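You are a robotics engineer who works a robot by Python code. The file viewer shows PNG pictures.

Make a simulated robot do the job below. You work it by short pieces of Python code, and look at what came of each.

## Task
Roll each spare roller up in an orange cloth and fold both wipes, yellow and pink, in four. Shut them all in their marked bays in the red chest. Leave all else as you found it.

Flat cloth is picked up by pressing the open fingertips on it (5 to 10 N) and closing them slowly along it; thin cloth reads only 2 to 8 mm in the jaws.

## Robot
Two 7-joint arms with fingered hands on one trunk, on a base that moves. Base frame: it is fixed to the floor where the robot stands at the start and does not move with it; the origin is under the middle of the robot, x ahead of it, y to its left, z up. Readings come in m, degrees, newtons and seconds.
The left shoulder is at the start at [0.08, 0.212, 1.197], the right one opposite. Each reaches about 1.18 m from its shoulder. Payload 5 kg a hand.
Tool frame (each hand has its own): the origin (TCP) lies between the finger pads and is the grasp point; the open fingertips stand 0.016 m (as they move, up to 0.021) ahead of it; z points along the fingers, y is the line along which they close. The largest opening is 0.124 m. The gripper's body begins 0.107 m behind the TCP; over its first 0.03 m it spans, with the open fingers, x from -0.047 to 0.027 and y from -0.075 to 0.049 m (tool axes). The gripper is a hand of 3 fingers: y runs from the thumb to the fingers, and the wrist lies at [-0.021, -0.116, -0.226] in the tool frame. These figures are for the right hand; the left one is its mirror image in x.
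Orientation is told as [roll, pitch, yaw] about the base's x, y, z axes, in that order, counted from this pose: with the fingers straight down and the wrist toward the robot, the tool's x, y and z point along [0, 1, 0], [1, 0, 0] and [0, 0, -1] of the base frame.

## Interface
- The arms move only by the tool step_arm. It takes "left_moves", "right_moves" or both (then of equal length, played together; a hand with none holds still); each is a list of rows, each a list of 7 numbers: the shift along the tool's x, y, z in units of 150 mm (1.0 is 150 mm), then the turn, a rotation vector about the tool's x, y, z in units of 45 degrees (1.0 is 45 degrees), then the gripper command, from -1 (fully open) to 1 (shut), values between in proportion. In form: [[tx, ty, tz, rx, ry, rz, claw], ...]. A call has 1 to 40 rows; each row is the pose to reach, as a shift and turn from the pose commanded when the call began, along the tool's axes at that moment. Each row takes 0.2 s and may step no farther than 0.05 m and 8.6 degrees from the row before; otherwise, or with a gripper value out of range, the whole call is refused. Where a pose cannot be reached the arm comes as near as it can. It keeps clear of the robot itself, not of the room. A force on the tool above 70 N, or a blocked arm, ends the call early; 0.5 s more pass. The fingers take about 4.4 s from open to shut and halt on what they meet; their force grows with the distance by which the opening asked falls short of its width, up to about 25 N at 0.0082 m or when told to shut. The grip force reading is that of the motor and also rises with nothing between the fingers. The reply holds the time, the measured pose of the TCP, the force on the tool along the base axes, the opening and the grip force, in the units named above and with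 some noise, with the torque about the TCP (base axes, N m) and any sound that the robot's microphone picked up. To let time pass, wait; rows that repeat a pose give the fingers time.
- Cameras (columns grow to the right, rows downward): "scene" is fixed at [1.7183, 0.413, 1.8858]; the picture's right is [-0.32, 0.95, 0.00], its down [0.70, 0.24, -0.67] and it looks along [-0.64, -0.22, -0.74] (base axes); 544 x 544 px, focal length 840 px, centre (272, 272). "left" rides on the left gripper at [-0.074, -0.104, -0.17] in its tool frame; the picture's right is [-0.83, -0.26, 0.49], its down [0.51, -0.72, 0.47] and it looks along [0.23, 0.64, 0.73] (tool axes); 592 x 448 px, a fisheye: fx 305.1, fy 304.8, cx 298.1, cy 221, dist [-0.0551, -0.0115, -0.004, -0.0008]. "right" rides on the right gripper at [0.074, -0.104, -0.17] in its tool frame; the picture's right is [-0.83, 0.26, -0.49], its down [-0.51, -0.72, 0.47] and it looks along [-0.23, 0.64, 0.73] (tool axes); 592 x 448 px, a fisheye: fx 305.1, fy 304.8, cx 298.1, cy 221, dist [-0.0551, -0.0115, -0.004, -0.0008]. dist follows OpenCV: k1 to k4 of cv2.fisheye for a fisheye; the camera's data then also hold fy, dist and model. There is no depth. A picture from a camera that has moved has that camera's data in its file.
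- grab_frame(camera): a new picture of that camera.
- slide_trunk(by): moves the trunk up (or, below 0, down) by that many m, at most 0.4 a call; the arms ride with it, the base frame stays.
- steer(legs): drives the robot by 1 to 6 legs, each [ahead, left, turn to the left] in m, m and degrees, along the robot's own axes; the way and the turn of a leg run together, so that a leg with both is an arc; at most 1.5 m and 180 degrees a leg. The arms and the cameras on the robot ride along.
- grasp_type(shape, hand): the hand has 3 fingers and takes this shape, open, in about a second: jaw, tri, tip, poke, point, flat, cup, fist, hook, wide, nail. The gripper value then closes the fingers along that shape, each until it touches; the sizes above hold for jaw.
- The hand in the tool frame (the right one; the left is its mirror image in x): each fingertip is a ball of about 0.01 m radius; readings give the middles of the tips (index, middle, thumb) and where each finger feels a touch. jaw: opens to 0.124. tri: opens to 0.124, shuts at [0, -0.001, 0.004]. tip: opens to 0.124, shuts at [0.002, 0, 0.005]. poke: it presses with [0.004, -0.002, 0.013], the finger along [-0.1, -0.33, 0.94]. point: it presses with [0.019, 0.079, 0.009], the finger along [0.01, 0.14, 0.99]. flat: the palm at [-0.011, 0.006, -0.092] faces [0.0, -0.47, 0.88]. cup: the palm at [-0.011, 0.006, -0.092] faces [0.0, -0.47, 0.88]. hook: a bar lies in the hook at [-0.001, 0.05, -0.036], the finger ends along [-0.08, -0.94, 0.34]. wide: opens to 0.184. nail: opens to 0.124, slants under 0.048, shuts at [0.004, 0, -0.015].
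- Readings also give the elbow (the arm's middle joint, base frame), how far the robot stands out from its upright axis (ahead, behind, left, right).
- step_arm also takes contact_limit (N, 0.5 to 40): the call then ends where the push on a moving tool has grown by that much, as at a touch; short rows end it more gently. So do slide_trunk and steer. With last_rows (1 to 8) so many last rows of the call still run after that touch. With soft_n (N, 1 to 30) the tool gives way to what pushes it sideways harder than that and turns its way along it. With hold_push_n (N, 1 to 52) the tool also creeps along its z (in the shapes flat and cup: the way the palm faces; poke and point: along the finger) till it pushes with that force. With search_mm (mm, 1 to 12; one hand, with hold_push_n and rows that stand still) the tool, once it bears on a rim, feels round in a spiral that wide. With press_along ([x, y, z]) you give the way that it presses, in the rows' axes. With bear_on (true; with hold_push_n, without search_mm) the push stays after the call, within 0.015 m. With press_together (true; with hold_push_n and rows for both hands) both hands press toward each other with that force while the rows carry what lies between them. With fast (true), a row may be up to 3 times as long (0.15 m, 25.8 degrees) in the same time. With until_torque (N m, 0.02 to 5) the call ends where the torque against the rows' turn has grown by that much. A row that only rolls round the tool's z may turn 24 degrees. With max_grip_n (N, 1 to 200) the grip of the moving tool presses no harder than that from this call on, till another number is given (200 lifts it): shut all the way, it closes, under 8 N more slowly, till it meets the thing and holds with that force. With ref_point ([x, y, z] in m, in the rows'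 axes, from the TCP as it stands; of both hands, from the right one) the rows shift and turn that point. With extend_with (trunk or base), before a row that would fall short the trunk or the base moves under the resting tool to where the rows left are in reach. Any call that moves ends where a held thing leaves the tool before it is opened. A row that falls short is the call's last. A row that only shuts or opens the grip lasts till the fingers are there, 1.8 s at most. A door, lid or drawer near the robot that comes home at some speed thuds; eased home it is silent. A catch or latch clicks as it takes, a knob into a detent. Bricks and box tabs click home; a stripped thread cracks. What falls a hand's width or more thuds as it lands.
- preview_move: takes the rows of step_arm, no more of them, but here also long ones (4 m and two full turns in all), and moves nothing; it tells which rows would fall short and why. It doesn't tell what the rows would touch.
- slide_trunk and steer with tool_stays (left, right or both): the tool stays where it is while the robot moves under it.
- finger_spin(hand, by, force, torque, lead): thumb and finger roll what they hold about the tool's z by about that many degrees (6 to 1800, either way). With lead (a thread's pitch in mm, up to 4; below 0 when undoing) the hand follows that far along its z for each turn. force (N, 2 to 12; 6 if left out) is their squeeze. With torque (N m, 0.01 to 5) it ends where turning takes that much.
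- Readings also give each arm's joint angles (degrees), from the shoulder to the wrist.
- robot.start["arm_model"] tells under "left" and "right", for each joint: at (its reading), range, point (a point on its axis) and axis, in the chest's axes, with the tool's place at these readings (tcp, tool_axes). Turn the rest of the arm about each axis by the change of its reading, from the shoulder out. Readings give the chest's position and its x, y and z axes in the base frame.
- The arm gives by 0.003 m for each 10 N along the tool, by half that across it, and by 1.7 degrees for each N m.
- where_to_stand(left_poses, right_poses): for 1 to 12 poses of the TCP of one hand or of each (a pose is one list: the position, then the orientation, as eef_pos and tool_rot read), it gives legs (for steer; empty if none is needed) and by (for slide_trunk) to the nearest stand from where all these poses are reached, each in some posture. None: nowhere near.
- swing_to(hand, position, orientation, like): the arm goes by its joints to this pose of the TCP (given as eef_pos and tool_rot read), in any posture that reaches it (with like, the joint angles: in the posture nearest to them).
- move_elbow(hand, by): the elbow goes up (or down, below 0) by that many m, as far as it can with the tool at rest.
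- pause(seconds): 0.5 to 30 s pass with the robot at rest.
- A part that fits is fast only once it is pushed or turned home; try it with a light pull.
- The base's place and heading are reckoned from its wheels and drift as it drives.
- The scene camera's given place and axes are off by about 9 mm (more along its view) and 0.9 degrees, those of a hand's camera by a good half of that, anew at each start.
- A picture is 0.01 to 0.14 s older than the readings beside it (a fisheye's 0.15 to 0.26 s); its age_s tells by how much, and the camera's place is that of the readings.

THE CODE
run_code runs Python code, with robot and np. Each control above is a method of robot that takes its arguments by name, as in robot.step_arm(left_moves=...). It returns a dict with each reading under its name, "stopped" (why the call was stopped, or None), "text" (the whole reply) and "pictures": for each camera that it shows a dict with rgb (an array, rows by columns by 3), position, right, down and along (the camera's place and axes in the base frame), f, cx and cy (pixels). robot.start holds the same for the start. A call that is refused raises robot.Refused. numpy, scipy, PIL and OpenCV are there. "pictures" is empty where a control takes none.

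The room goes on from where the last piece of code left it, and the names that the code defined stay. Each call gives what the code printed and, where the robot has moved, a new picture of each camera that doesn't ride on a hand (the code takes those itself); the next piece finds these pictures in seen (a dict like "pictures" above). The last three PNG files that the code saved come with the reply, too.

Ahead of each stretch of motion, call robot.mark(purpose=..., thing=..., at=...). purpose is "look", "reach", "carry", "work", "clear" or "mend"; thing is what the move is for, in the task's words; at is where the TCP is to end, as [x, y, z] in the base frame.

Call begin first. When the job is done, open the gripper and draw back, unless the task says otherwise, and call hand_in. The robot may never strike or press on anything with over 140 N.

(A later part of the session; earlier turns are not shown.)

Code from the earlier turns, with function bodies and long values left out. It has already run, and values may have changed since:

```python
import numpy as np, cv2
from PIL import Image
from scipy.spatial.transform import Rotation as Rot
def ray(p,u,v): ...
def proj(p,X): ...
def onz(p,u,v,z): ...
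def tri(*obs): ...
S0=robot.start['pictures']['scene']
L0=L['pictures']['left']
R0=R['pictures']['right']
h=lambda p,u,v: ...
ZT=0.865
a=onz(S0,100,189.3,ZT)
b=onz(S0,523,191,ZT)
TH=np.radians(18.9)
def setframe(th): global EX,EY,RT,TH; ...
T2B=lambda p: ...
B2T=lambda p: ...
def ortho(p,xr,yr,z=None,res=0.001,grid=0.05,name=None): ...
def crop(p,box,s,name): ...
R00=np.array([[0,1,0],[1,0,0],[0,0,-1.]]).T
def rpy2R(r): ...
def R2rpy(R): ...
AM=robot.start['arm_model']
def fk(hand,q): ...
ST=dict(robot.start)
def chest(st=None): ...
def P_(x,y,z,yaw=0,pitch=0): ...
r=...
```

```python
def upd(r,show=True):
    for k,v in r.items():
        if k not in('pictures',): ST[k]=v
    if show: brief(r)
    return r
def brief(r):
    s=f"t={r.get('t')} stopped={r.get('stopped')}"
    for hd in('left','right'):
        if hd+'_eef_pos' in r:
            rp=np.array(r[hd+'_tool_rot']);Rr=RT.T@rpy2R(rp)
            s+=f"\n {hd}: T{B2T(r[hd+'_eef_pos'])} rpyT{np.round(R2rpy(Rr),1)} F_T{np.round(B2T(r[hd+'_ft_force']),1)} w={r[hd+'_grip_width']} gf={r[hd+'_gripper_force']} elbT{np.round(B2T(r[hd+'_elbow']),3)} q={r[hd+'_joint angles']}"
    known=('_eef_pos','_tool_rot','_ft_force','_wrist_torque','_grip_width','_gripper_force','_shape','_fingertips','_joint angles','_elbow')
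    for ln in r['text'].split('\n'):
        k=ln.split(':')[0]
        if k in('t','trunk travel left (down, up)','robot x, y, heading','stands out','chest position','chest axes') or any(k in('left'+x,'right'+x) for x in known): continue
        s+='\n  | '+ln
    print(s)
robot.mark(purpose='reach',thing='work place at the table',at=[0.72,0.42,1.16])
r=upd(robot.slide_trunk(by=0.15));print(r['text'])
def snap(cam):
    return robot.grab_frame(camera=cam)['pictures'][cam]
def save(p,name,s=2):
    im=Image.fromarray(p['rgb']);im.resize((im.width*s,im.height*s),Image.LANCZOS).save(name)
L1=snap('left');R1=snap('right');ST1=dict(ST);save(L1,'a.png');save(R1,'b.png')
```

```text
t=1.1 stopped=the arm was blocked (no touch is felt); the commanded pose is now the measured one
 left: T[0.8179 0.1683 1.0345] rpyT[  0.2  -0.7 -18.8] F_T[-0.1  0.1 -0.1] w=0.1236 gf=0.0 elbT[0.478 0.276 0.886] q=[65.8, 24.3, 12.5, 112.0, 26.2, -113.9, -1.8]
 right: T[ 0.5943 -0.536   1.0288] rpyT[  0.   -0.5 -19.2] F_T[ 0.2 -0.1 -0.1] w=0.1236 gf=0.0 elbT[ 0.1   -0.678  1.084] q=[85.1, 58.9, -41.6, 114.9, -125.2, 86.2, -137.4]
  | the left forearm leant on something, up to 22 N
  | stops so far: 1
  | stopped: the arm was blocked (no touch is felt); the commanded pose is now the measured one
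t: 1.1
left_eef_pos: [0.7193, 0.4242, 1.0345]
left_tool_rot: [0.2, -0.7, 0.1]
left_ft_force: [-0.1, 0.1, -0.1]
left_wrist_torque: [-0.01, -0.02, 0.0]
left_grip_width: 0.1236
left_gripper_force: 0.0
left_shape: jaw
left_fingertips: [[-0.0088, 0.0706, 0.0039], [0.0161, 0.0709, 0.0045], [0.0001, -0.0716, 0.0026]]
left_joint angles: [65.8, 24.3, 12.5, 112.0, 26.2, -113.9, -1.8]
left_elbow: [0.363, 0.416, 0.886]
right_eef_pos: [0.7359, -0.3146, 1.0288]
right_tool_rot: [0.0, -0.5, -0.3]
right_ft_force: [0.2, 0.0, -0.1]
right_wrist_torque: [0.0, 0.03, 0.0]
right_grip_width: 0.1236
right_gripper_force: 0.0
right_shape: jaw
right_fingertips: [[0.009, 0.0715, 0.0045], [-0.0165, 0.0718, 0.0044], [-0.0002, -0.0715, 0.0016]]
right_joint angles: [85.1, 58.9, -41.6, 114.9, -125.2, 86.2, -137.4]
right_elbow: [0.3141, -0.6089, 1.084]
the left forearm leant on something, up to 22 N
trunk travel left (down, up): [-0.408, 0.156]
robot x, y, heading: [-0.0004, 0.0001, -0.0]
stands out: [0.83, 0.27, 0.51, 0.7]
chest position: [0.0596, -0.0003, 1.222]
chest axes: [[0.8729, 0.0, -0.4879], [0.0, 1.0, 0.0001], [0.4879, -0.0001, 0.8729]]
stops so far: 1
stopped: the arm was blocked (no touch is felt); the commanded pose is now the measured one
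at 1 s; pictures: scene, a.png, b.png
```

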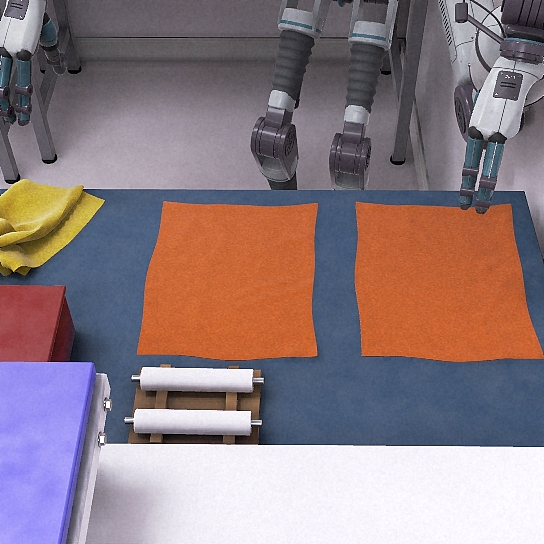

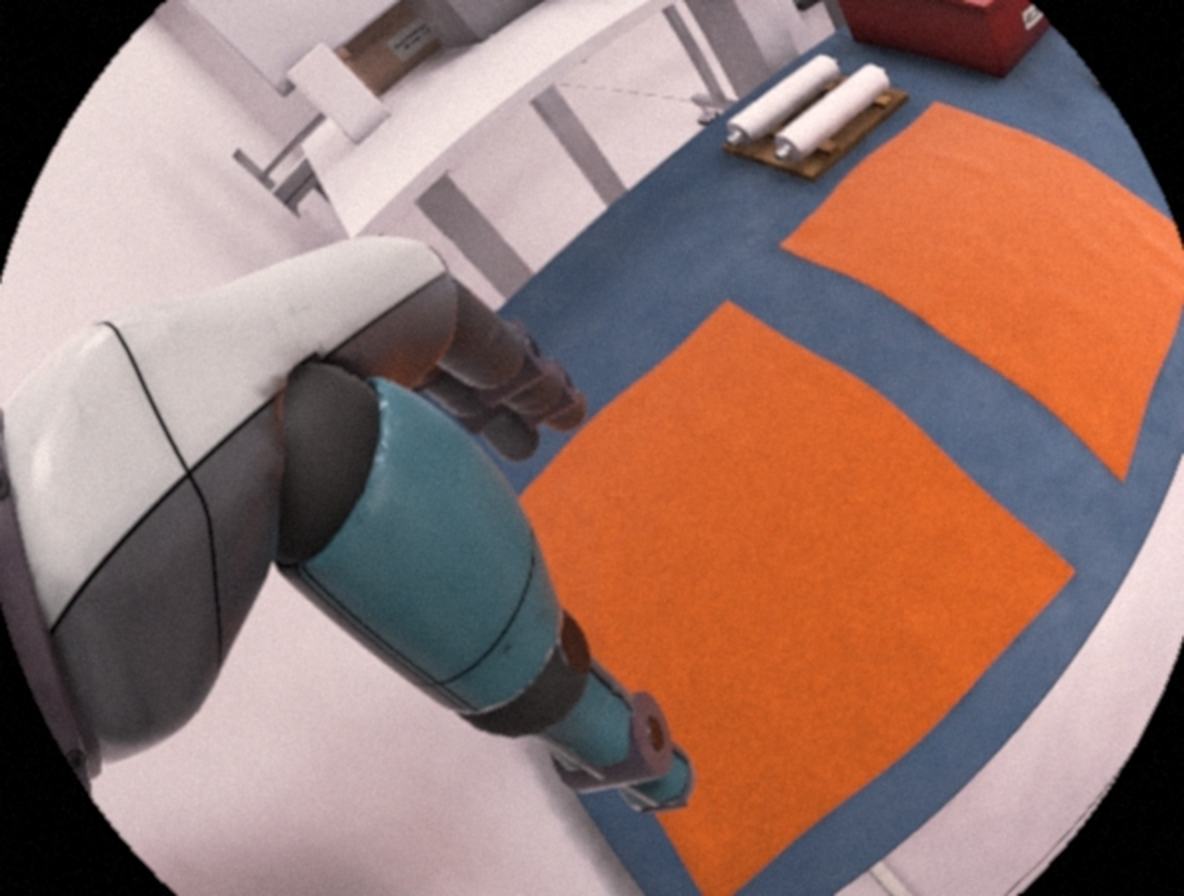

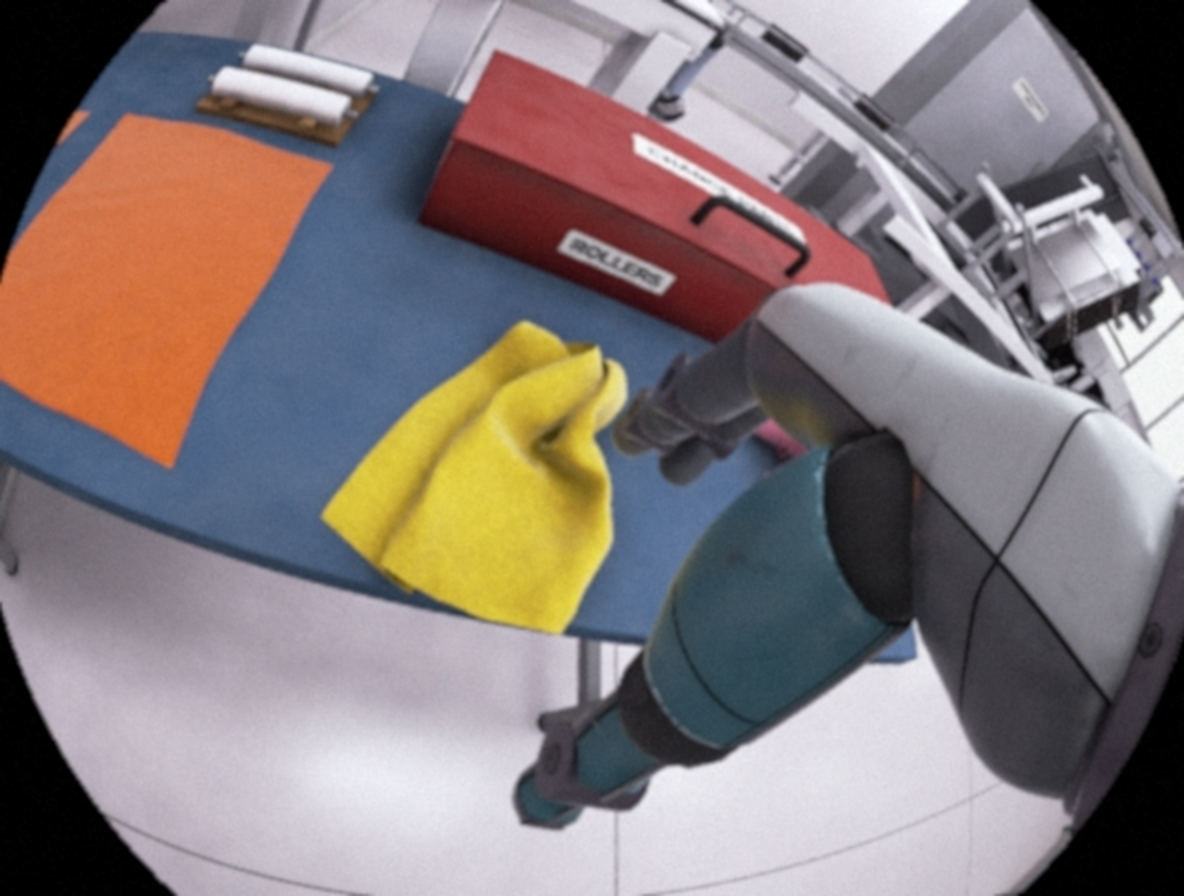

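```python
def ik(hand,pB,RB,q0,st=None,elb=None,it=60,cC=None):
    c,C=cC if cC else chest(st);p=C.T@(pB-c);Rt=C.T@RB;q=np.array(q0,float);rg=np.array(AM[hand]['range'])
    for _ in range(it):
        pp,Rr,pts,ax=fk(hand,q)
        e=np.r_[p-pp,0.3*Rot.from_matrix(Rt@Rr.T).as_rotvec()]
        J=np.vstack([np.cross(ax,pp-pts).T,0.3*ax.T])
        Ji=J.T@np.linalg.inv(J@J.T+1e-5*np.eye(6))
        dq=Ji@e
        if elb is not None:
            N=np.eye(7)-Ji@J;Je=np.zeros((3,7));Je[:,:3]=np.cross(ax[:3],pts[3]-pts[:3]).T
            g=Je.T@(C.T@(elb-c)-pts[3]);dq+=N@g*3
        n=np.abs(dq).max()
        if n>0.3:dq*=0.3/n
        q=np.clip(q+np.degrees(dq),rg[:,0],rg[:,1])
        if n<1e-4:break
    pp,Rr,pts,ax=fk(hand,q)
    err=np.linalg.norm(p-pp)+0.3*np.linalg.norm(Rot.from_matrix(Rt@Rr.T).as_rotvec())
    marg=np.minimum(q-rg[:,0],rg[:,1]-q)
    return q,err,c+pts@C.T,marg
def RTt(roll=0,pitch=0,yaw=0): return RT@rpy2R([roll,pitch,yaw])
def standC(x,y,hd=0,z=1.36,tilt=22,cx=0.035):
    Rz=RT@Rot.from_euler('z',hd,degrees=True).as_matrix()
    return T2B([x,y,0])+Rz@np.array([cx,0,z]),Rz@Rot.from_euler('y',tilt,degrees=True).as_matrix()
tests=[('left',(0.69,0.2,0.88),(0,0,0)),('left',(1.14,-0.27,0.9),(0,0,0)),('left',(0.98,0.11,0.9),(0,0,0)),('left',(0.69,-0.13,0.88),(0,0,0)),('left',(0.64,0.11,0.88),(0,-28,0)),('left',(1.1,0.11,0.88),(0,-28,0)),
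('right',(0.69,0.02,0.88),(0,0,0)),('right',(0.69,0.02,0.88),(0,0,40)),('right',(0.69,-0.33,0.88),(0,0,0)),('right',(1.14,-0.27,0.9),(0,0,0)),('right',(1.05,-0.92,0.9),(0,0,0)),('right',(1.17,-0.73,1.15),(0,-60,0)),('right',(0.64,-0.23,0.88),(0,-28,0)),('right',(0.75,-0.95,0.88),(0,0,0))]
for sx,sy in((0.15,-0.35),(0.22,-0.35)):
    print('stand',sx,sy);cC=standC(sx,sy)
    for hd,p,o in tests:
        sg=1 if hd=='left' else -1
        q,err,pts,m=ik(hd,T2B(p),RTt(*o),ST[hd+'_joint angles'],cC=cC,elb=T2B([sx+0.2,sy+sg*0.7,0.9]),it=150)
        print(hd,p,o,np.round(q),round(err,3),'elb',np.round(B2T(pts[3]),2),'marg',round(m.min()))
```

```text
stand 0.15 -0.35
left (0.69, 0.2, 0.88) (0, 0, 0) [  7.  41.  23. 112.  46. -70.  -2.] 0.0 elb [0.14 0.18 1.  ] marg 32
left (1.14, -0.27, 0.9) (0, 0, 0) [ 81.  12. -52.  52.  29. -60.  33.] 0.0 elb [ 0.62 -0.06  1.13] marg 35
left (0.98, 0.11, 0.9) (0, 0, 0) [ 55.  43. -22.  81.  42. -64.  10.] 0.0 elb [0.43 0.18 1.07] marg 51
left (0.69, -0.13, 0.88) (0, 0, 0) [ 31.  50. -33. 131.  19. -78.  52.] 0.0 elb [0.28 0.22 1.04] marg 13
left (0.64, 0.11, 0.88) (0, -28, 0) [-26.  54.  17. 126.  -5. -23.  60.] 0.0 elb [0.02 0.25 1.14] marg 18
left (1.1, 0.11, 0.88) (0, -28, 0) [ 58.  40. -31.  67.  34. -24.  15.] 0.0 elb [0.45 0.15 1.06] marg 63
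right (0.69, 0.02, 0.88) (0, 0, 0) [  68.  -11.  -81.   88. -164.  100.  -98.] 0.08 elb [ 0.54 -0.44  1.04] marg 0
right (0.69, 0.02, 0.88) (0, 0, 40) [  62.   -4.  -71.   93. -164.   79. -141.] 0.006 elb [ 0.52 -0.49  1.  ] marg 0
right (0.69, -0.33, 0.88) (0, 0, 0) [  57.   30.  -67.  125. -164.   96. -109.] 0.066 elb [ 0.46 -0.77  1.01] marg 0
right (1.14, -0.27, 0.9) (0, 0, 0) [  86.   -3.  -56.   38. -156.   58. -140.] 0.0 elb [ 0.64 -0.51  1.16] marg 8
right (1.05, -0.92, 0.9) (0, 0, 0) [  73.   45.  -40.   53. -120.   52. -172.] 0.075 elb [ 0.5  -0.89  1.15] marg 0
right (1.17, -0.73, 1.15) (0, -60, 0) [  60.   27.  -12.   78. -164.   15. -161.] 0.039 elb [ 0.49 -0.77  1.03] marg 0
right (0.64, -0.23, 0.88) (0, -28, 0) [  76.   18. -106.  128. -164.  113.  -81.] 0.313 elb [ 0.57 -0.67  1.07] marg 0
right (0.75, -0.95, 0.88) (0, 0, 0) [  13.   51.   14.  101. -127.   62. -172.] 0.05 elb [ 0.19 -0.94  1.06] marg 0
stand 0.22 -0.35
left (0.69, 0.2, 0.88) (0, 0, 0) [ -1.  35.  32. 119.  48. -72.  -6.] 0.0 elb [0.15 0.15 0.99] marg 25
left (1.14, -0.27, 0.9) (0, 0, 0) [ 74.  19. -51.  71.  26. -68.  39.] 0.0 elb [ 0.65 -0.01  1.09] marg 42
left (0.98, 0.11, 0.9) (0, 0, 0) [ 44.  45. -14.  93.  41. -67.  13.] 0.0 elb [0.43 0.19 1.05] marg 48
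left (0.69, -0.13, 0.88) (0, 0, 0) [ 22.  55. -32. 139.  14. -78.  57.] 0.0 elb [0.31 0.24 1.06] marg 5
left (0.64, 0.11, 0.88) (0, -28, 0) [-44.  57.  23. 130. -33. -22.  91.] 0.0 elb [0.06 0.27 1.22] marg 14
left (1.1, 0.11, 0.88) (0, -28, 0) [ 47.  44. -24.  80.  28. -27.  22.] 0.0 elb [0.45 0.18 1.04] marg 64
right (0.69, 0.02, 0.88) (0, 0, 0) [  66.  -11.  -85.   94. -164.  106.  -94.] 0.093 elb [ 0.6  -0.44  1.02] marg 0
right (0.69, 0.02, 0.88) (0, 0, 40) [  60.   -4.  -76.  100. -164.   83. -135.] 0.038 elb [ 0.57 -0.5   0.99] marg 0
right (0.69, -0.33, 0.88) (0, 0, 0) [  56.   31.  -73.  132. -164.  101. -103.] 0.097 elb [ 0.52 -0.78  1.  ] marg 0
right (1.14, -0.27, 0.9) (0, 0, 0) [  79.    5.  -57.   61. -159.   69. -133.] 0.0 elb [ 0.68 -0.58  1.11] marg 5
right (1.05, -0.92, 0.9) (0, 0, 0) [  58.   49.  -25.   70. -126.   58. -172.] 0.048 elb [ 0.49 -0.91  1.11] marg 0
right (1.17, -0.73, 1.15) (0, -60, 0) [  51.   29.   -8.   91. -164.   20. -158.] 0.055 elb [ 0.51 -0.79  1.  ] marg 0
right (0.64, -0.23, 0.88) (0, -28, 0) [  75.   14. -113.  133. -164.  115.  -75.] 0.331 elb [ 0.64 -0.64  1.06] marg 0
right (0.75, -0.95, 0.88) (0, 0, 0) [ 170.  128. -147.  109. -125.   59. -172.] 0.127 elb [ 0.15 -0.95  1.1 ] marg 0
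at 1 s; pictures: none, as the robot has not moved
```

```python
def leg_to(xT,yT,hdg):
    x,y,h0=ST['robot x, y, heading'];d=T2B([xT,yT,0])[:2]-[x,y];dth=np.radians(hdg-h0);a=np.radians(h0)+dth/2
    v=np.array([[np.cos(a),np.sin(a)],[-np.sin(a),np.cos(a)]])@d/np.sinc(dth/2/np.pi)
    return [float(v[0]),float(v[1]),float(hdg-h0)]
lg=leg_to(0.07,-0.37,17.5);print(lg)
robot.mark(purpose='reach',thing='work place at the table',at=list(T2B([0.79,0.05,1.03])))
r=upd(robot.steer(legs=[lg]));print(ST['robot x, y, heading'],B2T(ST['robot x, y, heading'][:2]+[0]),ST['stands out'])
if r['stopped'] is None and B2T(ST['left_elbow'])[1]<0.12:
    r=upd(robot.slide_trunk(by=0.135));print(ST['chest position'],ST['chest axes'],ST['trunk travel left (down, up)'])
L2=snap('left');R2=snap('right');ST2=dict(ST);save(L2,'a.png');save(R2,'b.png')
```

```text
[0.13501234966440642, -0.3534053956771213, 17.5]
t=4.6 stopped=None
 left: T[0.8015 0.0242 1.0347] rpyT[ 0.2 -0.7 -2. ] F_T[ 0.1 -0.3  0. ] w=0.1236 gf=0.1 elbT[0.445 0.031 0.886] q=[65.8, 24.3, 12.5, 112.0, 26.2, -113.9, -1.8]
 right: T[ 0.7914 -0.7145  1.0284] rpyT[ 0.1 -0.4 -2.5] F_T[ 0.2 -0.1  0.1] w=0.1236 gf=0.0 elbT[ 0.359 -0.992  1.084] q=[85.1, 58.8, -41.6, 114.8, -125.2, 86.2, -137.4]
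  | stops so far: 1
[0.1848, -0.3308, 17.2] [ 0.0677 -0.3728  0.    ] [0.83, 0.27, 0.51, 0.7]
t=6.9 stopped=None
 left: T[0.8025 0.0252 1.1667] rpyT[ 0.4 -0.8 -2. ] F_T[ 0.3 -0.2  0.3] w=0.1236 gf=0.1 elbT[0.386 0.081 1.064] q=[50.2, 31.7, 2.6, 104.0, 32.3, -103.9, 5.1]
 right: T[ 0.7929 -0.7133  1.1617] rpyT[ 0.  -0.5 -2.5] F_T[0.2 0.  0.3] w=0.1236 gf=0.1 elbT[ 0.331 -0.981  1.259] q=[76.6, 57.4, -53.8, 106.3, -124.4, 79.6, -138.0]
  | stops so far: 1
[0.1873, -0.3288, 1.3638] [[0.9372, 0.2825, -0.2043], [-0.2886, 0.9574, 0.0001], [0.1957, 0.0589, 0.9789]] [-0.542, 0.021]
at 7 s; pictures: scene, a.png, b.png
```

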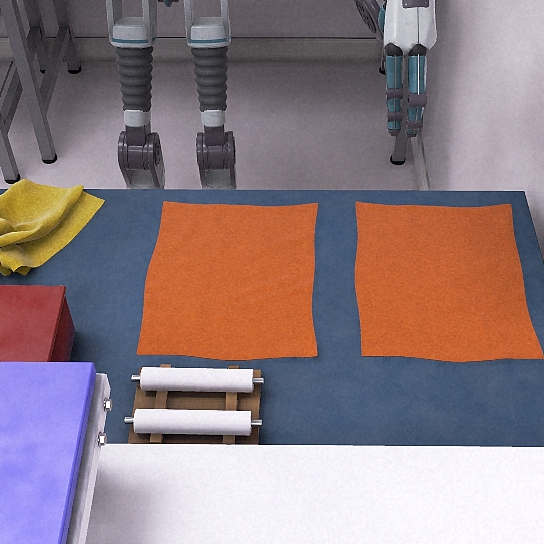

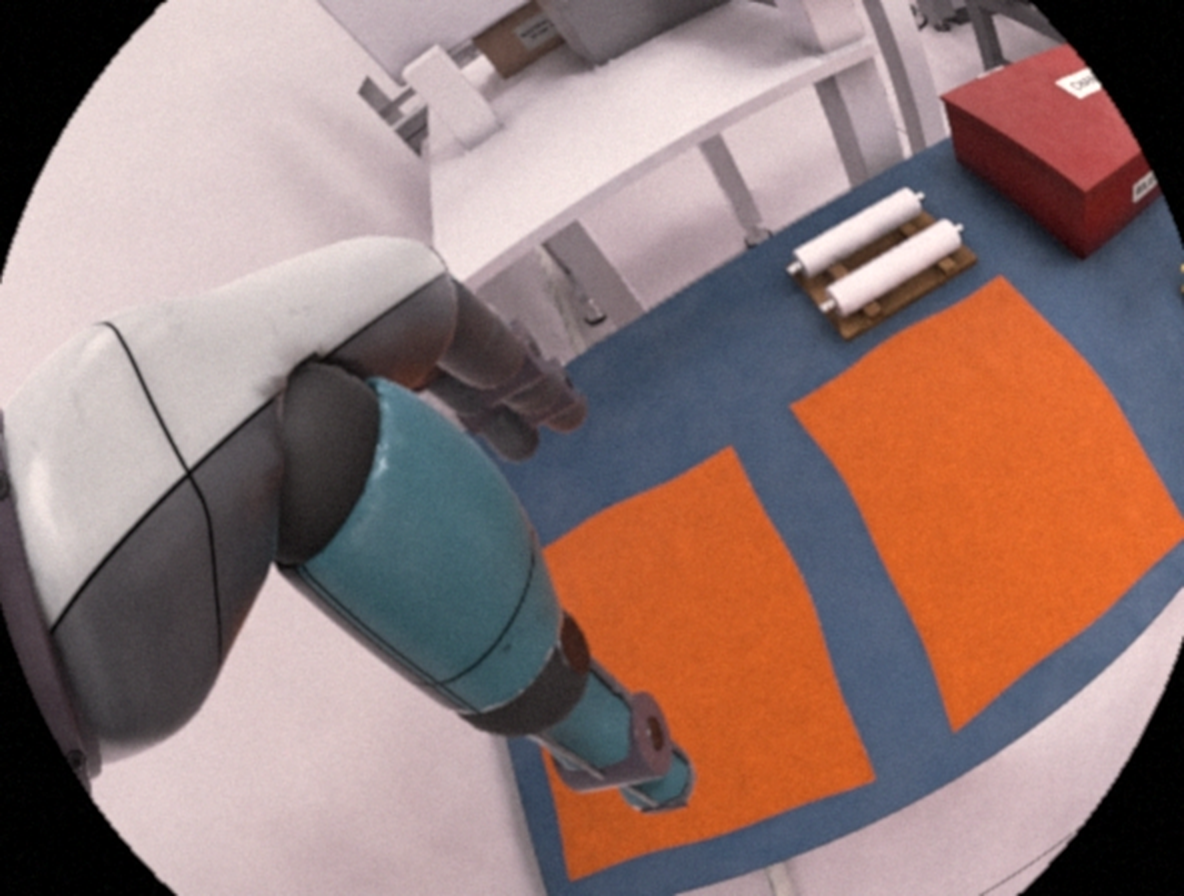

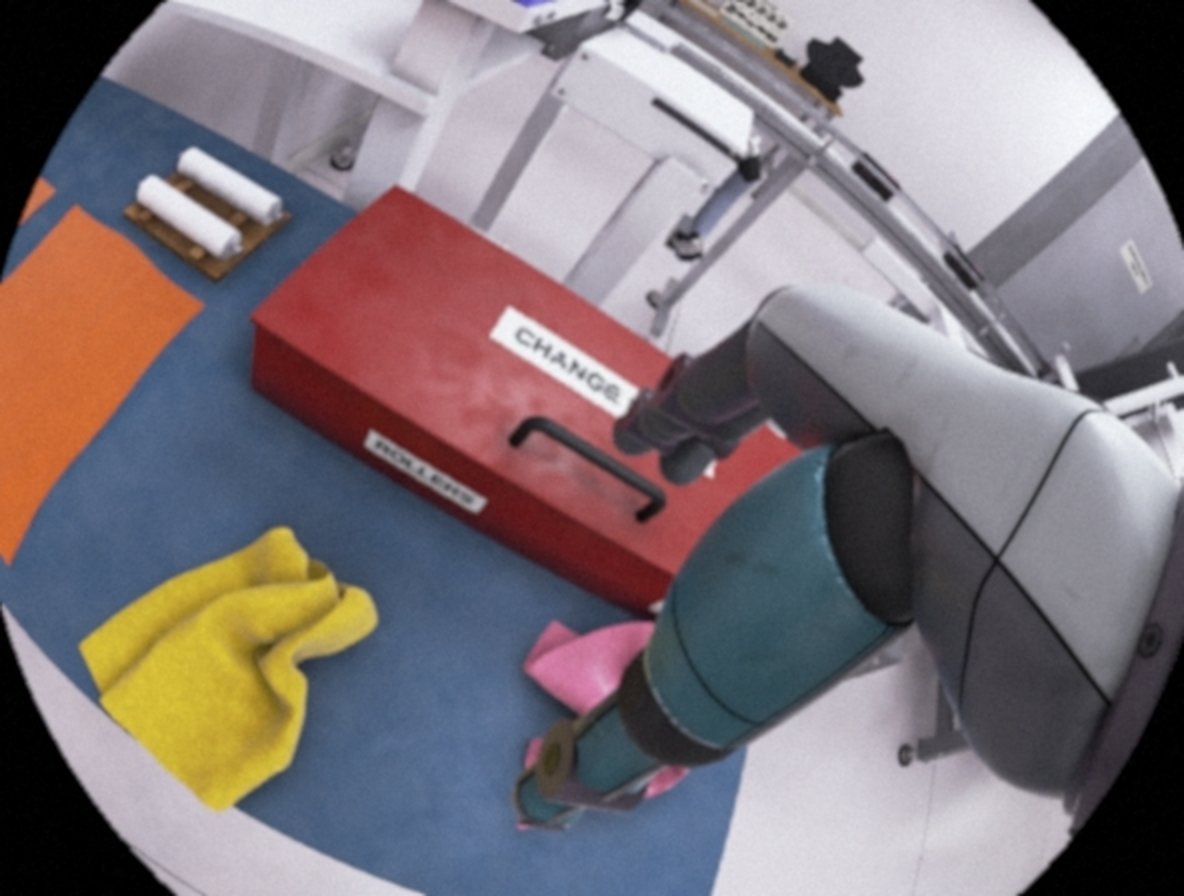

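```python
S2=seen['scene']
def toolpose(hand,st=None):
    st=st or ST;return np.array(st[hand+'_eef_pos']),rpy2R(st[hand+'_tool_rot'])
def tips(hand,st=None):
    st=st or ST;p,Rr=toolpose(hand,st);return p+np.array(st[hand+'_fingertips'])@Rr.T
def tile(items,name,half=20,s=6,cols=5):
    ims=[]
    for p,u,v,lab in items:
        M=np.array([[s,0,half*s-u*s],[0,s,half*s-v*s]],float)
        im=cv2.warpAffine(np.ascontiguousarray(p['rgb']),M,(2*half*s,2*half*s),flags=cv2.INTER_CUBIC)
        c=half*s
        for a,b in(((c-14,c),(c-4,c)),((c+4,c),(c+14,c)),((c,c-14),(c,c-4)),((c,c+4),(c,c+14))):cv2.line(im,a,b,(0,255,0),1)
        cv2.putText(im,lab,(2,12),0,.4,(0,255,255),1);ims.append(im)
    while len(ims)%cols:ims.append(np.zeros_like(ims[0]))
    Image.fromarray(np.vstack([np.hstack(ims[i:i+cols]) for i in range(0,len(ims),cols)])).save(name)
PIC=dict(S=S0,L0=L0,R0=R0,L1=L1,R1=R1,L2=L2,R2=R2)
OBS={'c1FL':dict(S=(635,712),L0=(771,226),R0=(131,93),L1=(779,245),R1=(125,114),L2=(790,406),R2=(77,206)),
'c1FR':dict(S=(275,709),L0=(930,85),R0=(342,143),L1=(934,102),R1=(334,167),L2=(1001,276),R2=(205,305)),
'c1NL':dict(S=(636,406),L0=(1131,463),L1=(1125,481),L2=(954,734)),
'c1NR':dict(S=(327,402),R0=(170,446),R1=(172,467),R2=(10,564)),
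'c2FR':dict(S=(723,711),L0=(718,280),L1=(728,300),L2=(732,446)),
'c2NR':dict(S=(711,404),L0=(1082,556),L1=(1076,571),L2=(876,778)),
'c2NL':dict(S=(1022,408),L2=(569,881)),
'yel':dict(S=(210,400),R0=(327,497),R1=(321,517),R2=(79,644)),
'chTNL':dict(S=(131,573),R0=(466,113),R1=(454,136),L2=(1086,191),R2=(252,318)),
'chBNL':dict(S=(151,660),R0=(430,198),R1=(420,220),L0=(997,60),L1=(1002,76),L2=(1083,257),R2=(252,386)),
'chTFL':dict(R0=(507,31),R1=(497,50),L2=(943,96),R2=(397,184)),
'hL':dict(R0=(712,203),R1=(696,221),R2=(515,442)),'hR':dict(R0=(806,258),R1=(790,274),R2=(642,517))}
OBS={k:{c:(u/2-.25,v/2-.25) for c,(u,v) in d.items()} for k,d in OBS.items()}
items=[(PIC[c],u,v,k+' '+c) for k,d in OBS.items() for c,(u,v) in d.items()]
tile(items,'a.png',half=12,s=6,cols=10)
it=[]
for p,st in((S0,robot.start),(S2,ST2)):
    for hd in('left','right'):
        for i,t in enumerate(tips(hd,st)):
            u,v=proj(p,t)
            if 0<u<544 and 0<v<544: it.append((p,u,v,f'{hd}{i} {u:.1f} {v:.1f}'))
for p,hd in((L2,'left'),(R2,'right')):
    for i,t in enumerate(tips(hd,ST2)):
        u,v=proj(p,t);it.append((p,u,v,f'{hd}{i} {u:.1f} {v:.1f}'))
tile(it,'b.png',half=30,s=4,cols=5)
```

```text
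at 7 s; pictures: a.png, b.png
```

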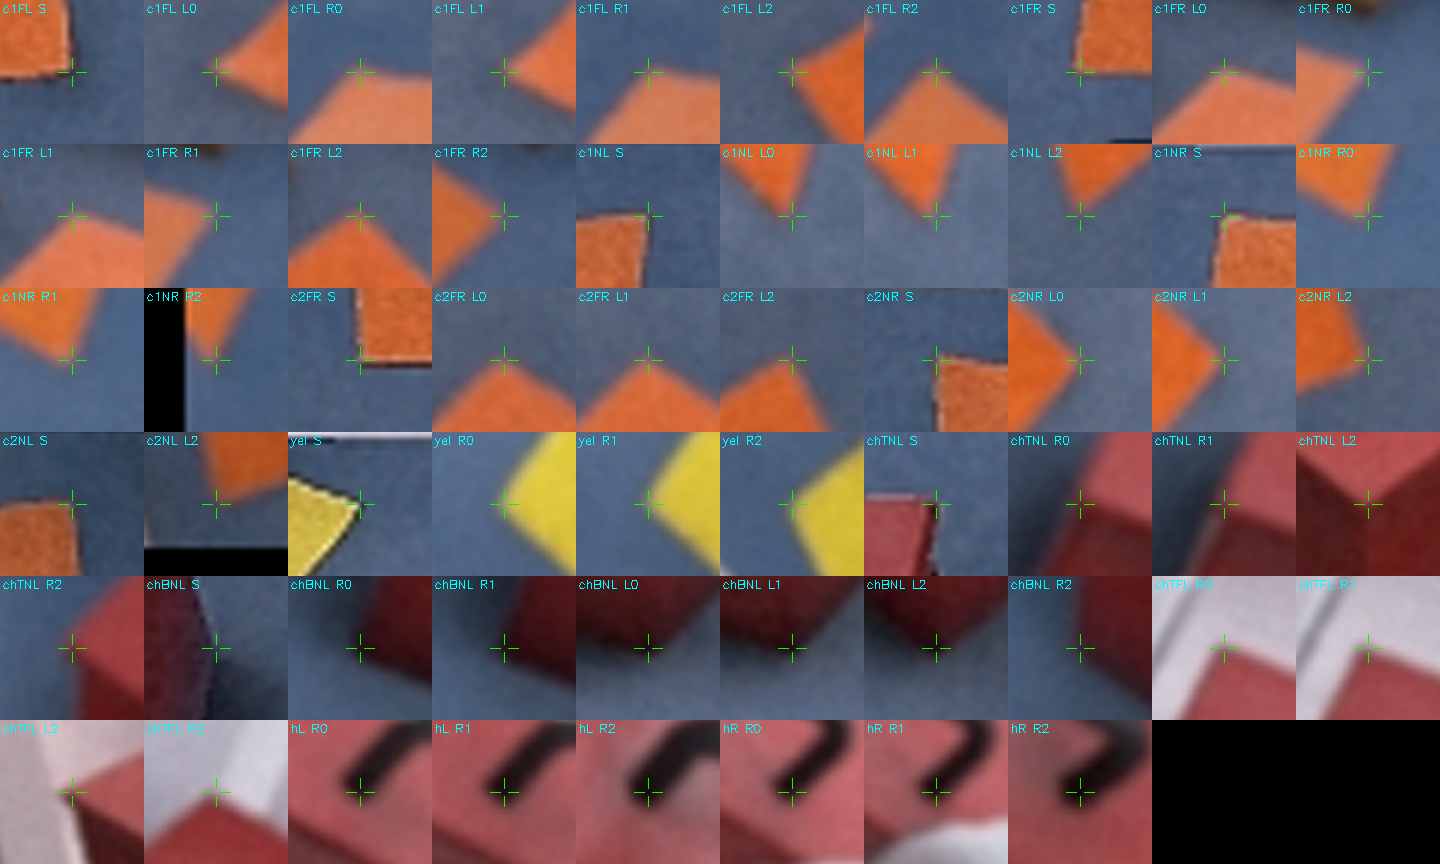

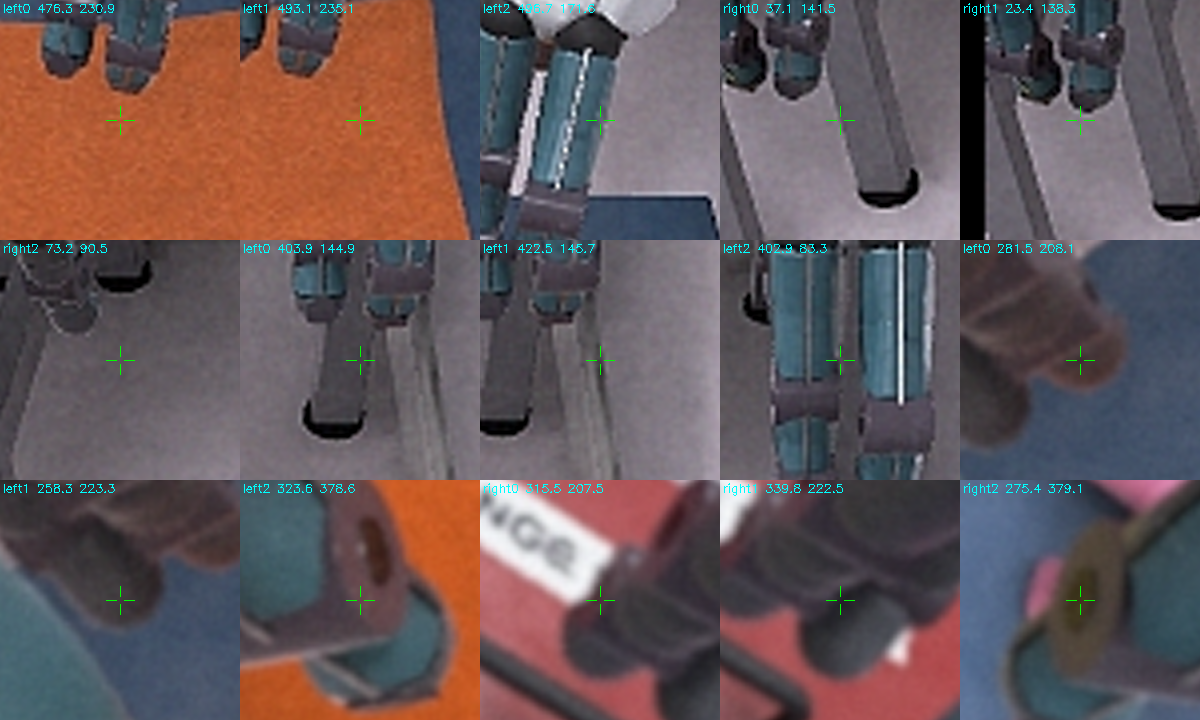

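```python
from scipy.optimize import least_squares
OBS['chBNL'].pop('S')
OBS['chTNL']['S']=(64.7,285.2);OBS['chTNL']['R2']=(125,159)
def corr_pic(p,d,Rpre=np.eye(3),tpre=np.zeros(3)):
    A=np.stack([p['right'],p['down'],p['along']],1);U,_,Vt=np.linalg.svd(A);A=U@Vt
    pos=np.array(p['position'])+A@d[:3];A=A@Rot.from_rotvec(d[3:6]).as_matrix()
    A=Rpre@A;pos=Rpre@pos+tpre
    q=dict(p);q.update(position=pos,right=A[:,0],down=A[:,1],along=A[:,2]);return q
TIPOBS=[('S',robot.start,'left',0,(462.8,215.2),1),('S',robot.start,'left',1,(478.4,219.4),1),('S',robot.start,'right',0,(26.6,131.5),1),('S',robot.start,'right',1,(12.6,128.8),1),('S',robot.start,'right',2,(62,79.3),1),
('S',ST2,'left',0,(393.9,130.4),0),('S',ST2,'left',1,(411.5,131.2),0)]
HT=[('L2','left',0,(282,205)),('L2','left',1,(257.3,219.5)),('R2','right',0,(316.5,216.5)),('R2','right',1,(340.4,231))]
names=list(OBS);flat=['c1FL','c1FR','c1NL','c1NR','c2FR','c2NR','c2NL','chBNL']
X0=np.array([tri(*[(PIC[c],*uv) for c,uv in OBS[k].items()])[0] for k in names])
def unpack(x):
    dS,dL,dR=x[:6],x[6:12],x[12:18];o=x[18:21];z=x[21];e=x[22:34].reshape(4,3);to=x[34:37];X=x[37:].reshape(-1,3)
    Rp=Rot.from_euler('z',o[2]).as_matrix();tp=np.array([o[0],o[1],0])
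    P={'S':corr_pic(S0,dS),'L2':corr_pic(L2,dL,tpre=e[0]),'R2':corr_pic(R2,dR,tpre=e[1])}
    for c in('L0','L1'):P[c]=corr_pic(PIC[c],dL,Rp,tp+e[2])
    for c in('R0','R1'):P[c]=corr_pic(PIC[c],dR,Rp,tp+e[3])
    return P,Rp,tp,z,e,to,X
def res(x):
    P,Rp,tp,z,e,to,X=unpack(x);r=[]
    for k,Xk in zip(names,X):
        for c,uv in OBS[k].items():r+=list((proj(P[c],Xk)-uv)/(1.5 if k in('hL','hR','chBNL') else .6))
        if k in flat:r.append((Xk[2]-z+(0.002 if k=='chBNL' else 0))/0.001)
    for c,st,hd,i,uv,pre in TIPOBS:
        t=tips(hd,st)[i];j=(0 if hd=='left' else 1)
        t=Rp@t+tp+e[2+j] if pre else t+e[j]
        r+=list((proj(P[c],t)-uv)/2.)
    for c,hd,i,uv in HT:
        j=(0 if hd=='left' else 1);t=tips(hd,ST2)[i]+e[j]+toolpose(hd,ST2)[1]@(to*[1 if j else -1,1,1])
        r+=list((proj(P[c],t)-uv)/1.5)
    r+=list(x[:3]/[.006,.006,.012])+list(x[3:6]/.012)
    for o in(6,12):r+=list(x[o:o+3]/.0035)+list(x[o+3:o+6]/.008)
    r+=list(x[18:21]/[.008,.008,.01])+list(e.ravel()/.002)+list(to/.002)
    return np.array(r)
x0=np.r_[np.zeros(21),.865,np.zeros(15),X0.ravel()]
sol=least_squares(res,x0,x_scale=0.01);x=sol.x
print(np.sqrt(np.mean(sol.fun**2)),np.abs(sol.fun).max())
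print('S',x[:3],np.degrees(x[3:6]));print('L',x[6:9],np.degrees(x[9:12]));print('R',x[12:15],np.degrees(x[15:18]));print('odo',x[18:21],'z',x[21]);print(x[22:37])
P,Rp,tp,z,e,to,X=unpack(x)
CAL=dict(scene=x[:6].copy(),left=x[6:12].copy(),right=x[12:18].copy())
cal=lambda p,cam:corr_pic(p,CAL[cam])
Sc=cal(S2,'scene');a=onz(Sc,100,189.3,z);b=onz(Sc,523,191,z);print(np.degrees(np.arctan2(-(b-a)[0],(b-a)[1])))
for k,Xk in zip(names,X):print(k,Xk,B2T(Xk))
```

```text
0.7217191038712879 2.2611487666260173
S [-0.0061  0.0034 -0.0187] [-0.8427  0.6297  1.1635]
L [-0.0001  0.0037  0.0052] [-0.0365 -0.0617  0.0005]
R [ 0.0011 -0.0042  0.0028] [ 0.5477 -0.323  -0.413 ]
odo [ 0.0052  0.0036 -0.0111] z 0.8563841936353846
[ 0.0003 -0.0001  0.0003 -0.0014  0.0003 -0.0003 -0.0018  0.0004 -0.0027  0.0021 -0.0001  0.0026 -0.0005 -0.0005  0.0004]
16.8095377756955
c1FL [1.0033 0.2475 0.8576] [ 1.0294 -0.0908  0.8576]
c1FR [ 1.0801 -0.0162  0.8549] [ 1.0166 -0.3651  0.8549]
c1NL [0.6784 0.1588 0.8562] [ 0.6932 -0.0695  0.8562]
c1NR [ 0.7561 -0.1056  0.8562] [ 0.6812 -0.3448  0.8562]
c2FR [0.9813 0.3112 0.8564] [ 1.0292 -0.0234  0.8564]
c2NR [0.6575 0.2226 0.8562] [ 0.6941 -0.0023  0.8562]
c2NL [0.5808 0.4881 0.8565] [0.7076 0.2737 0.8565]
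yel [ 0.7847 -0.2057  0.8568] [ 0.6757 -0.4488  0.8568]
chTNL [ 1.0595 -0.1265  0.956 ] [ 0.9614 -0.4629  0.956 ]
chBNL [ 1.0691 -0.1281  0.855 ] [ 0.97   -0.4675  0.855 ]
chTFL [ 1.2812 -0.0614  0.9579] [ 1.1922 -0.4731  0.9579]
hL [ 1.1541 -0.3409  0.9611] [ 0.9814 -0.6964  0.9611]
hR [ 1.1877 -0.456   0.9622] [ 0.976  -0.8161  0.9622]
at 7 s; pictures: none, as the robot has not moved
```

```python
setframe(np.radians(16.8));ZT=0.855
PC=P
for k,Xk in zip(names,X):print(k,B2T(Xk))
ortho(Sc,(0.6,1.3),(-0.7,0.4),name='a.png')
ortho(PC['R2'],(0.6,1.3),(-1.2,-0.1),name='b.png')
def triT(*o):
    Xx,e=tri(*[(PC[c] if isinstance(c,str) else c,u/2-.25,v/2-.25) for c,u,v in o]);return B2T(Xx),e
print('r1 L',triT(('S',527,761),('L0',772,137),('R0',214,59),('L2',824,309),('L1',782,154)))
print('r2 L',triT(('S',523,846),('L0',722,122),('R0',246,35),('L2',791,271),('L1',732,140)))
print('r1 R',triT(('S',263,755),('R0',363,93),('R2',236,248),('L2',962,227)))
print('r2 R',triT(('S',249,841),('R0',386,68),('R2',279,214),('L2',923,195)))
print('handle top L',triT(('R0',732,178),('R1',716,201),('R2',535,422)))
print('handle top R',triT(('R0',822,235),('R1',806,252),('R2',660,498)))
print('chest FR',B2T(onz(PC['R0'],881/2,244/2,0.957)),B2T(onz(PC['R1'],867/2,255/2,0.957)))
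print('table NR',B2T(onz(PC['R1'],916/2,654/2,ZT)))
print('robot',B2T(ST['robot x, y, heading'][:2]+[0]),B2T(ST['chest position']))
crop(R2,(90,80,400,330),4,'c.png')
```

```text
c1FL [ 1.032  -0.0531  0.8576]
c1FR [ 1.0293 -0.3277  0.8549]
c1NL [ 0.6953 -0.0441  0.8562]
c1NR [ 0.6933 -0.3196  0.8562]
c2FR [1.0294 0.0143 0.8564]
c2NR [0.6938 0.0231 0.8562]
c2NL [0.6971 0.2994 0.8565]
yel [ 0.6917 -0.4238  0.8568]
chTNL [ 0.9777 -0.4274  0.956 ]
chBNL [ 0.9864 -0.4316  0.855 ]
chTFL [ 1.2087 -0.4291  0.9579]
hL [ 1.0063 -0.6599  0.9611]
hR [ 1.0052 -0.7798  0.9622]
r1 L (array([ 1.0917, -0.1349,  0.8818]), [0.0022, 0.0013, 0.0007, 0.0007, 0.0028])
r2 L (array([ 1.1629, -0.1359,  0.8824]), [0.0019, 0.0006, 0.0009, 0.0008, 0.0015])
r1 R (array([ 1.0881, -0.3225,  0.8838]), [0.0034, 0.0003, 0.004, 0.0016])
r2 R (array([ 1.1601, -0.3242,  0.8836]), [0.0028, 0.0009, 0.0038, 0.0026])
handle top L (array([ 1.0094, -0.6619,  0.9908]), [0.0032, 0.002, 0.002])
handle top R (array([ 1.007 , -0.775 ,  0.9934]), [0.0019, 0.0013, 0.0023])
chest FR [ 1.2178 -1.0245  0.957 ] [ 1.2057 -1.0097  0.957 ]
table NR [ 0.6591 -1.0171  0.855 ]
robot [ 0.0812 -0.3697  0.    ] [ 0.0843 -0.3689  1.3638]
at 7 s; pictures: a.png, b.png, c.png
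```

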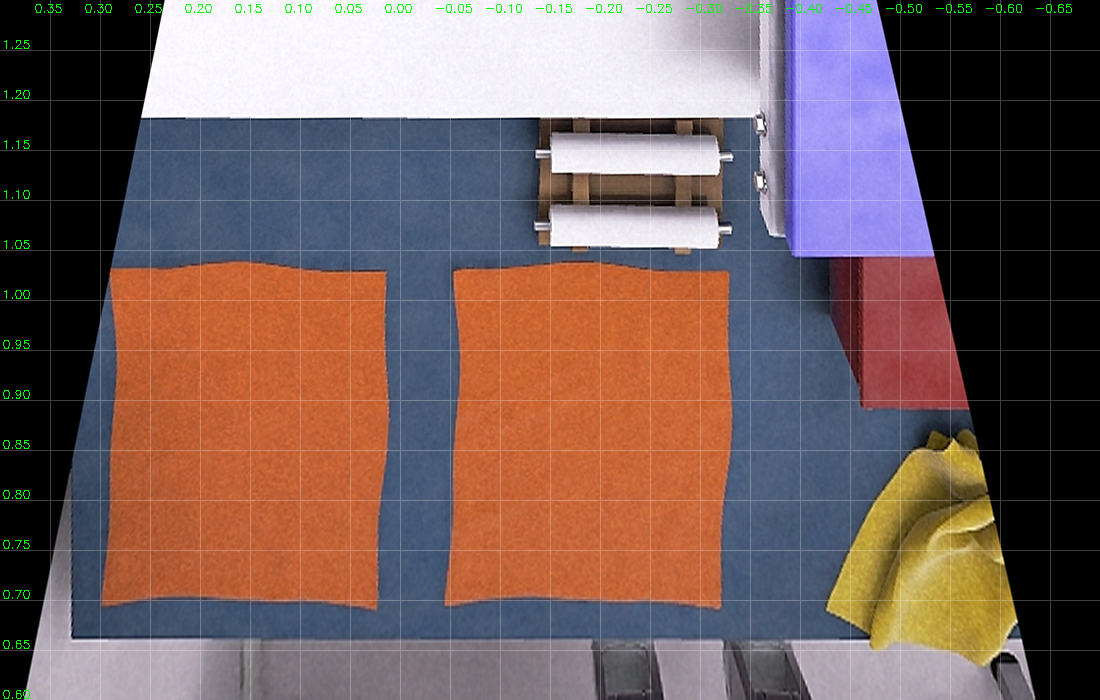

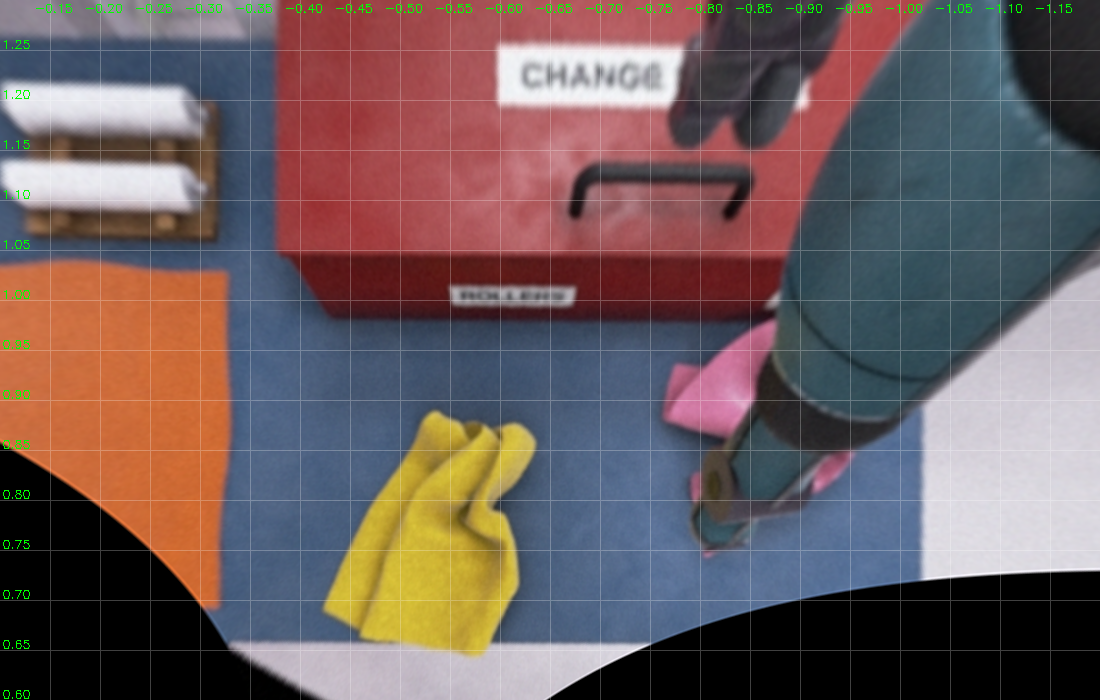

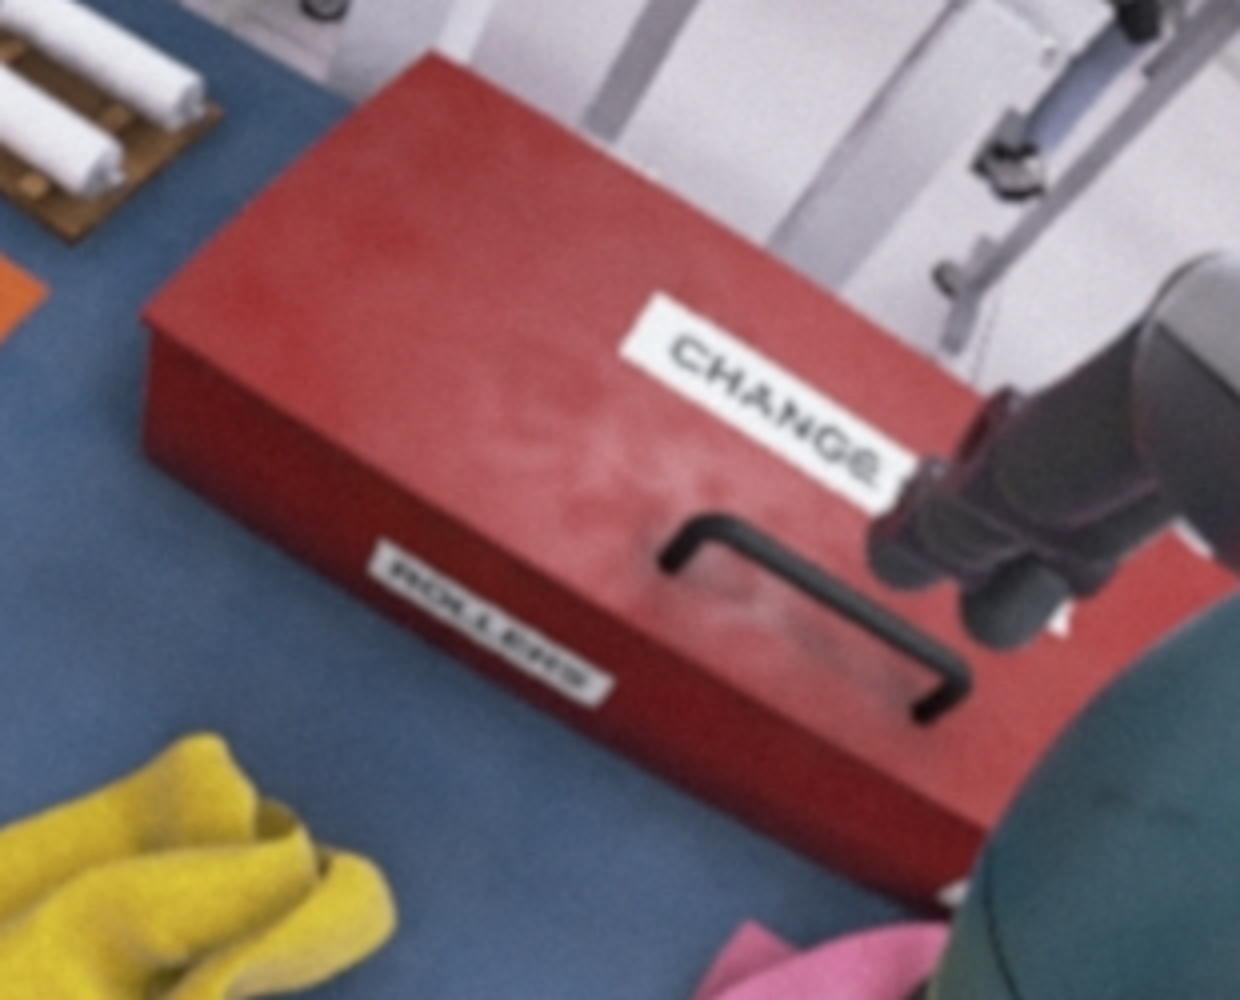

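```python
def zoomB(p,box,s,gam=1.0):
    im=p['rgb'][box[1]:box[3],box[0]:box[2]].astype(np.float32)/255
    im=cv2.resize(im,None,fx=s,fy=s,interpolation=cv2.INTER_CUBIC).clip(0,1)**gam
    return (im*255).astype(np.uint8)
def avg(cam,n=6):
    ps=[snap(cam) for _ in range(n)];p=dict(ps[-1]);p['rgb']=np.mean([q['rgb'] for q in ps],0).round().astype(np.uint8);return cal(p,cam)
La=avg('left');Ra=avg('right');Sa=avg('scene')
Image.fromarray(np.vstack([np.hstack([zoomB(La,(465,30,585,140),5,.6),zoomB(Ra,(110,120,230,230),5,.6)]),np.hstack([zoomB(Sa,(0,270,120,380),5,.6),zoomB(R0,(200,20,320,130),5,.6)])])).save('a.png')
Image.fromarray(zoomB(Ra,(130,0,430,160),4)).save('b.png')
Image.fromarray(zoomB(La,(190,0,540,160),4)).save('c.png')
```

```text
at 7 s; pictures: a.png, b.png, c.png
```

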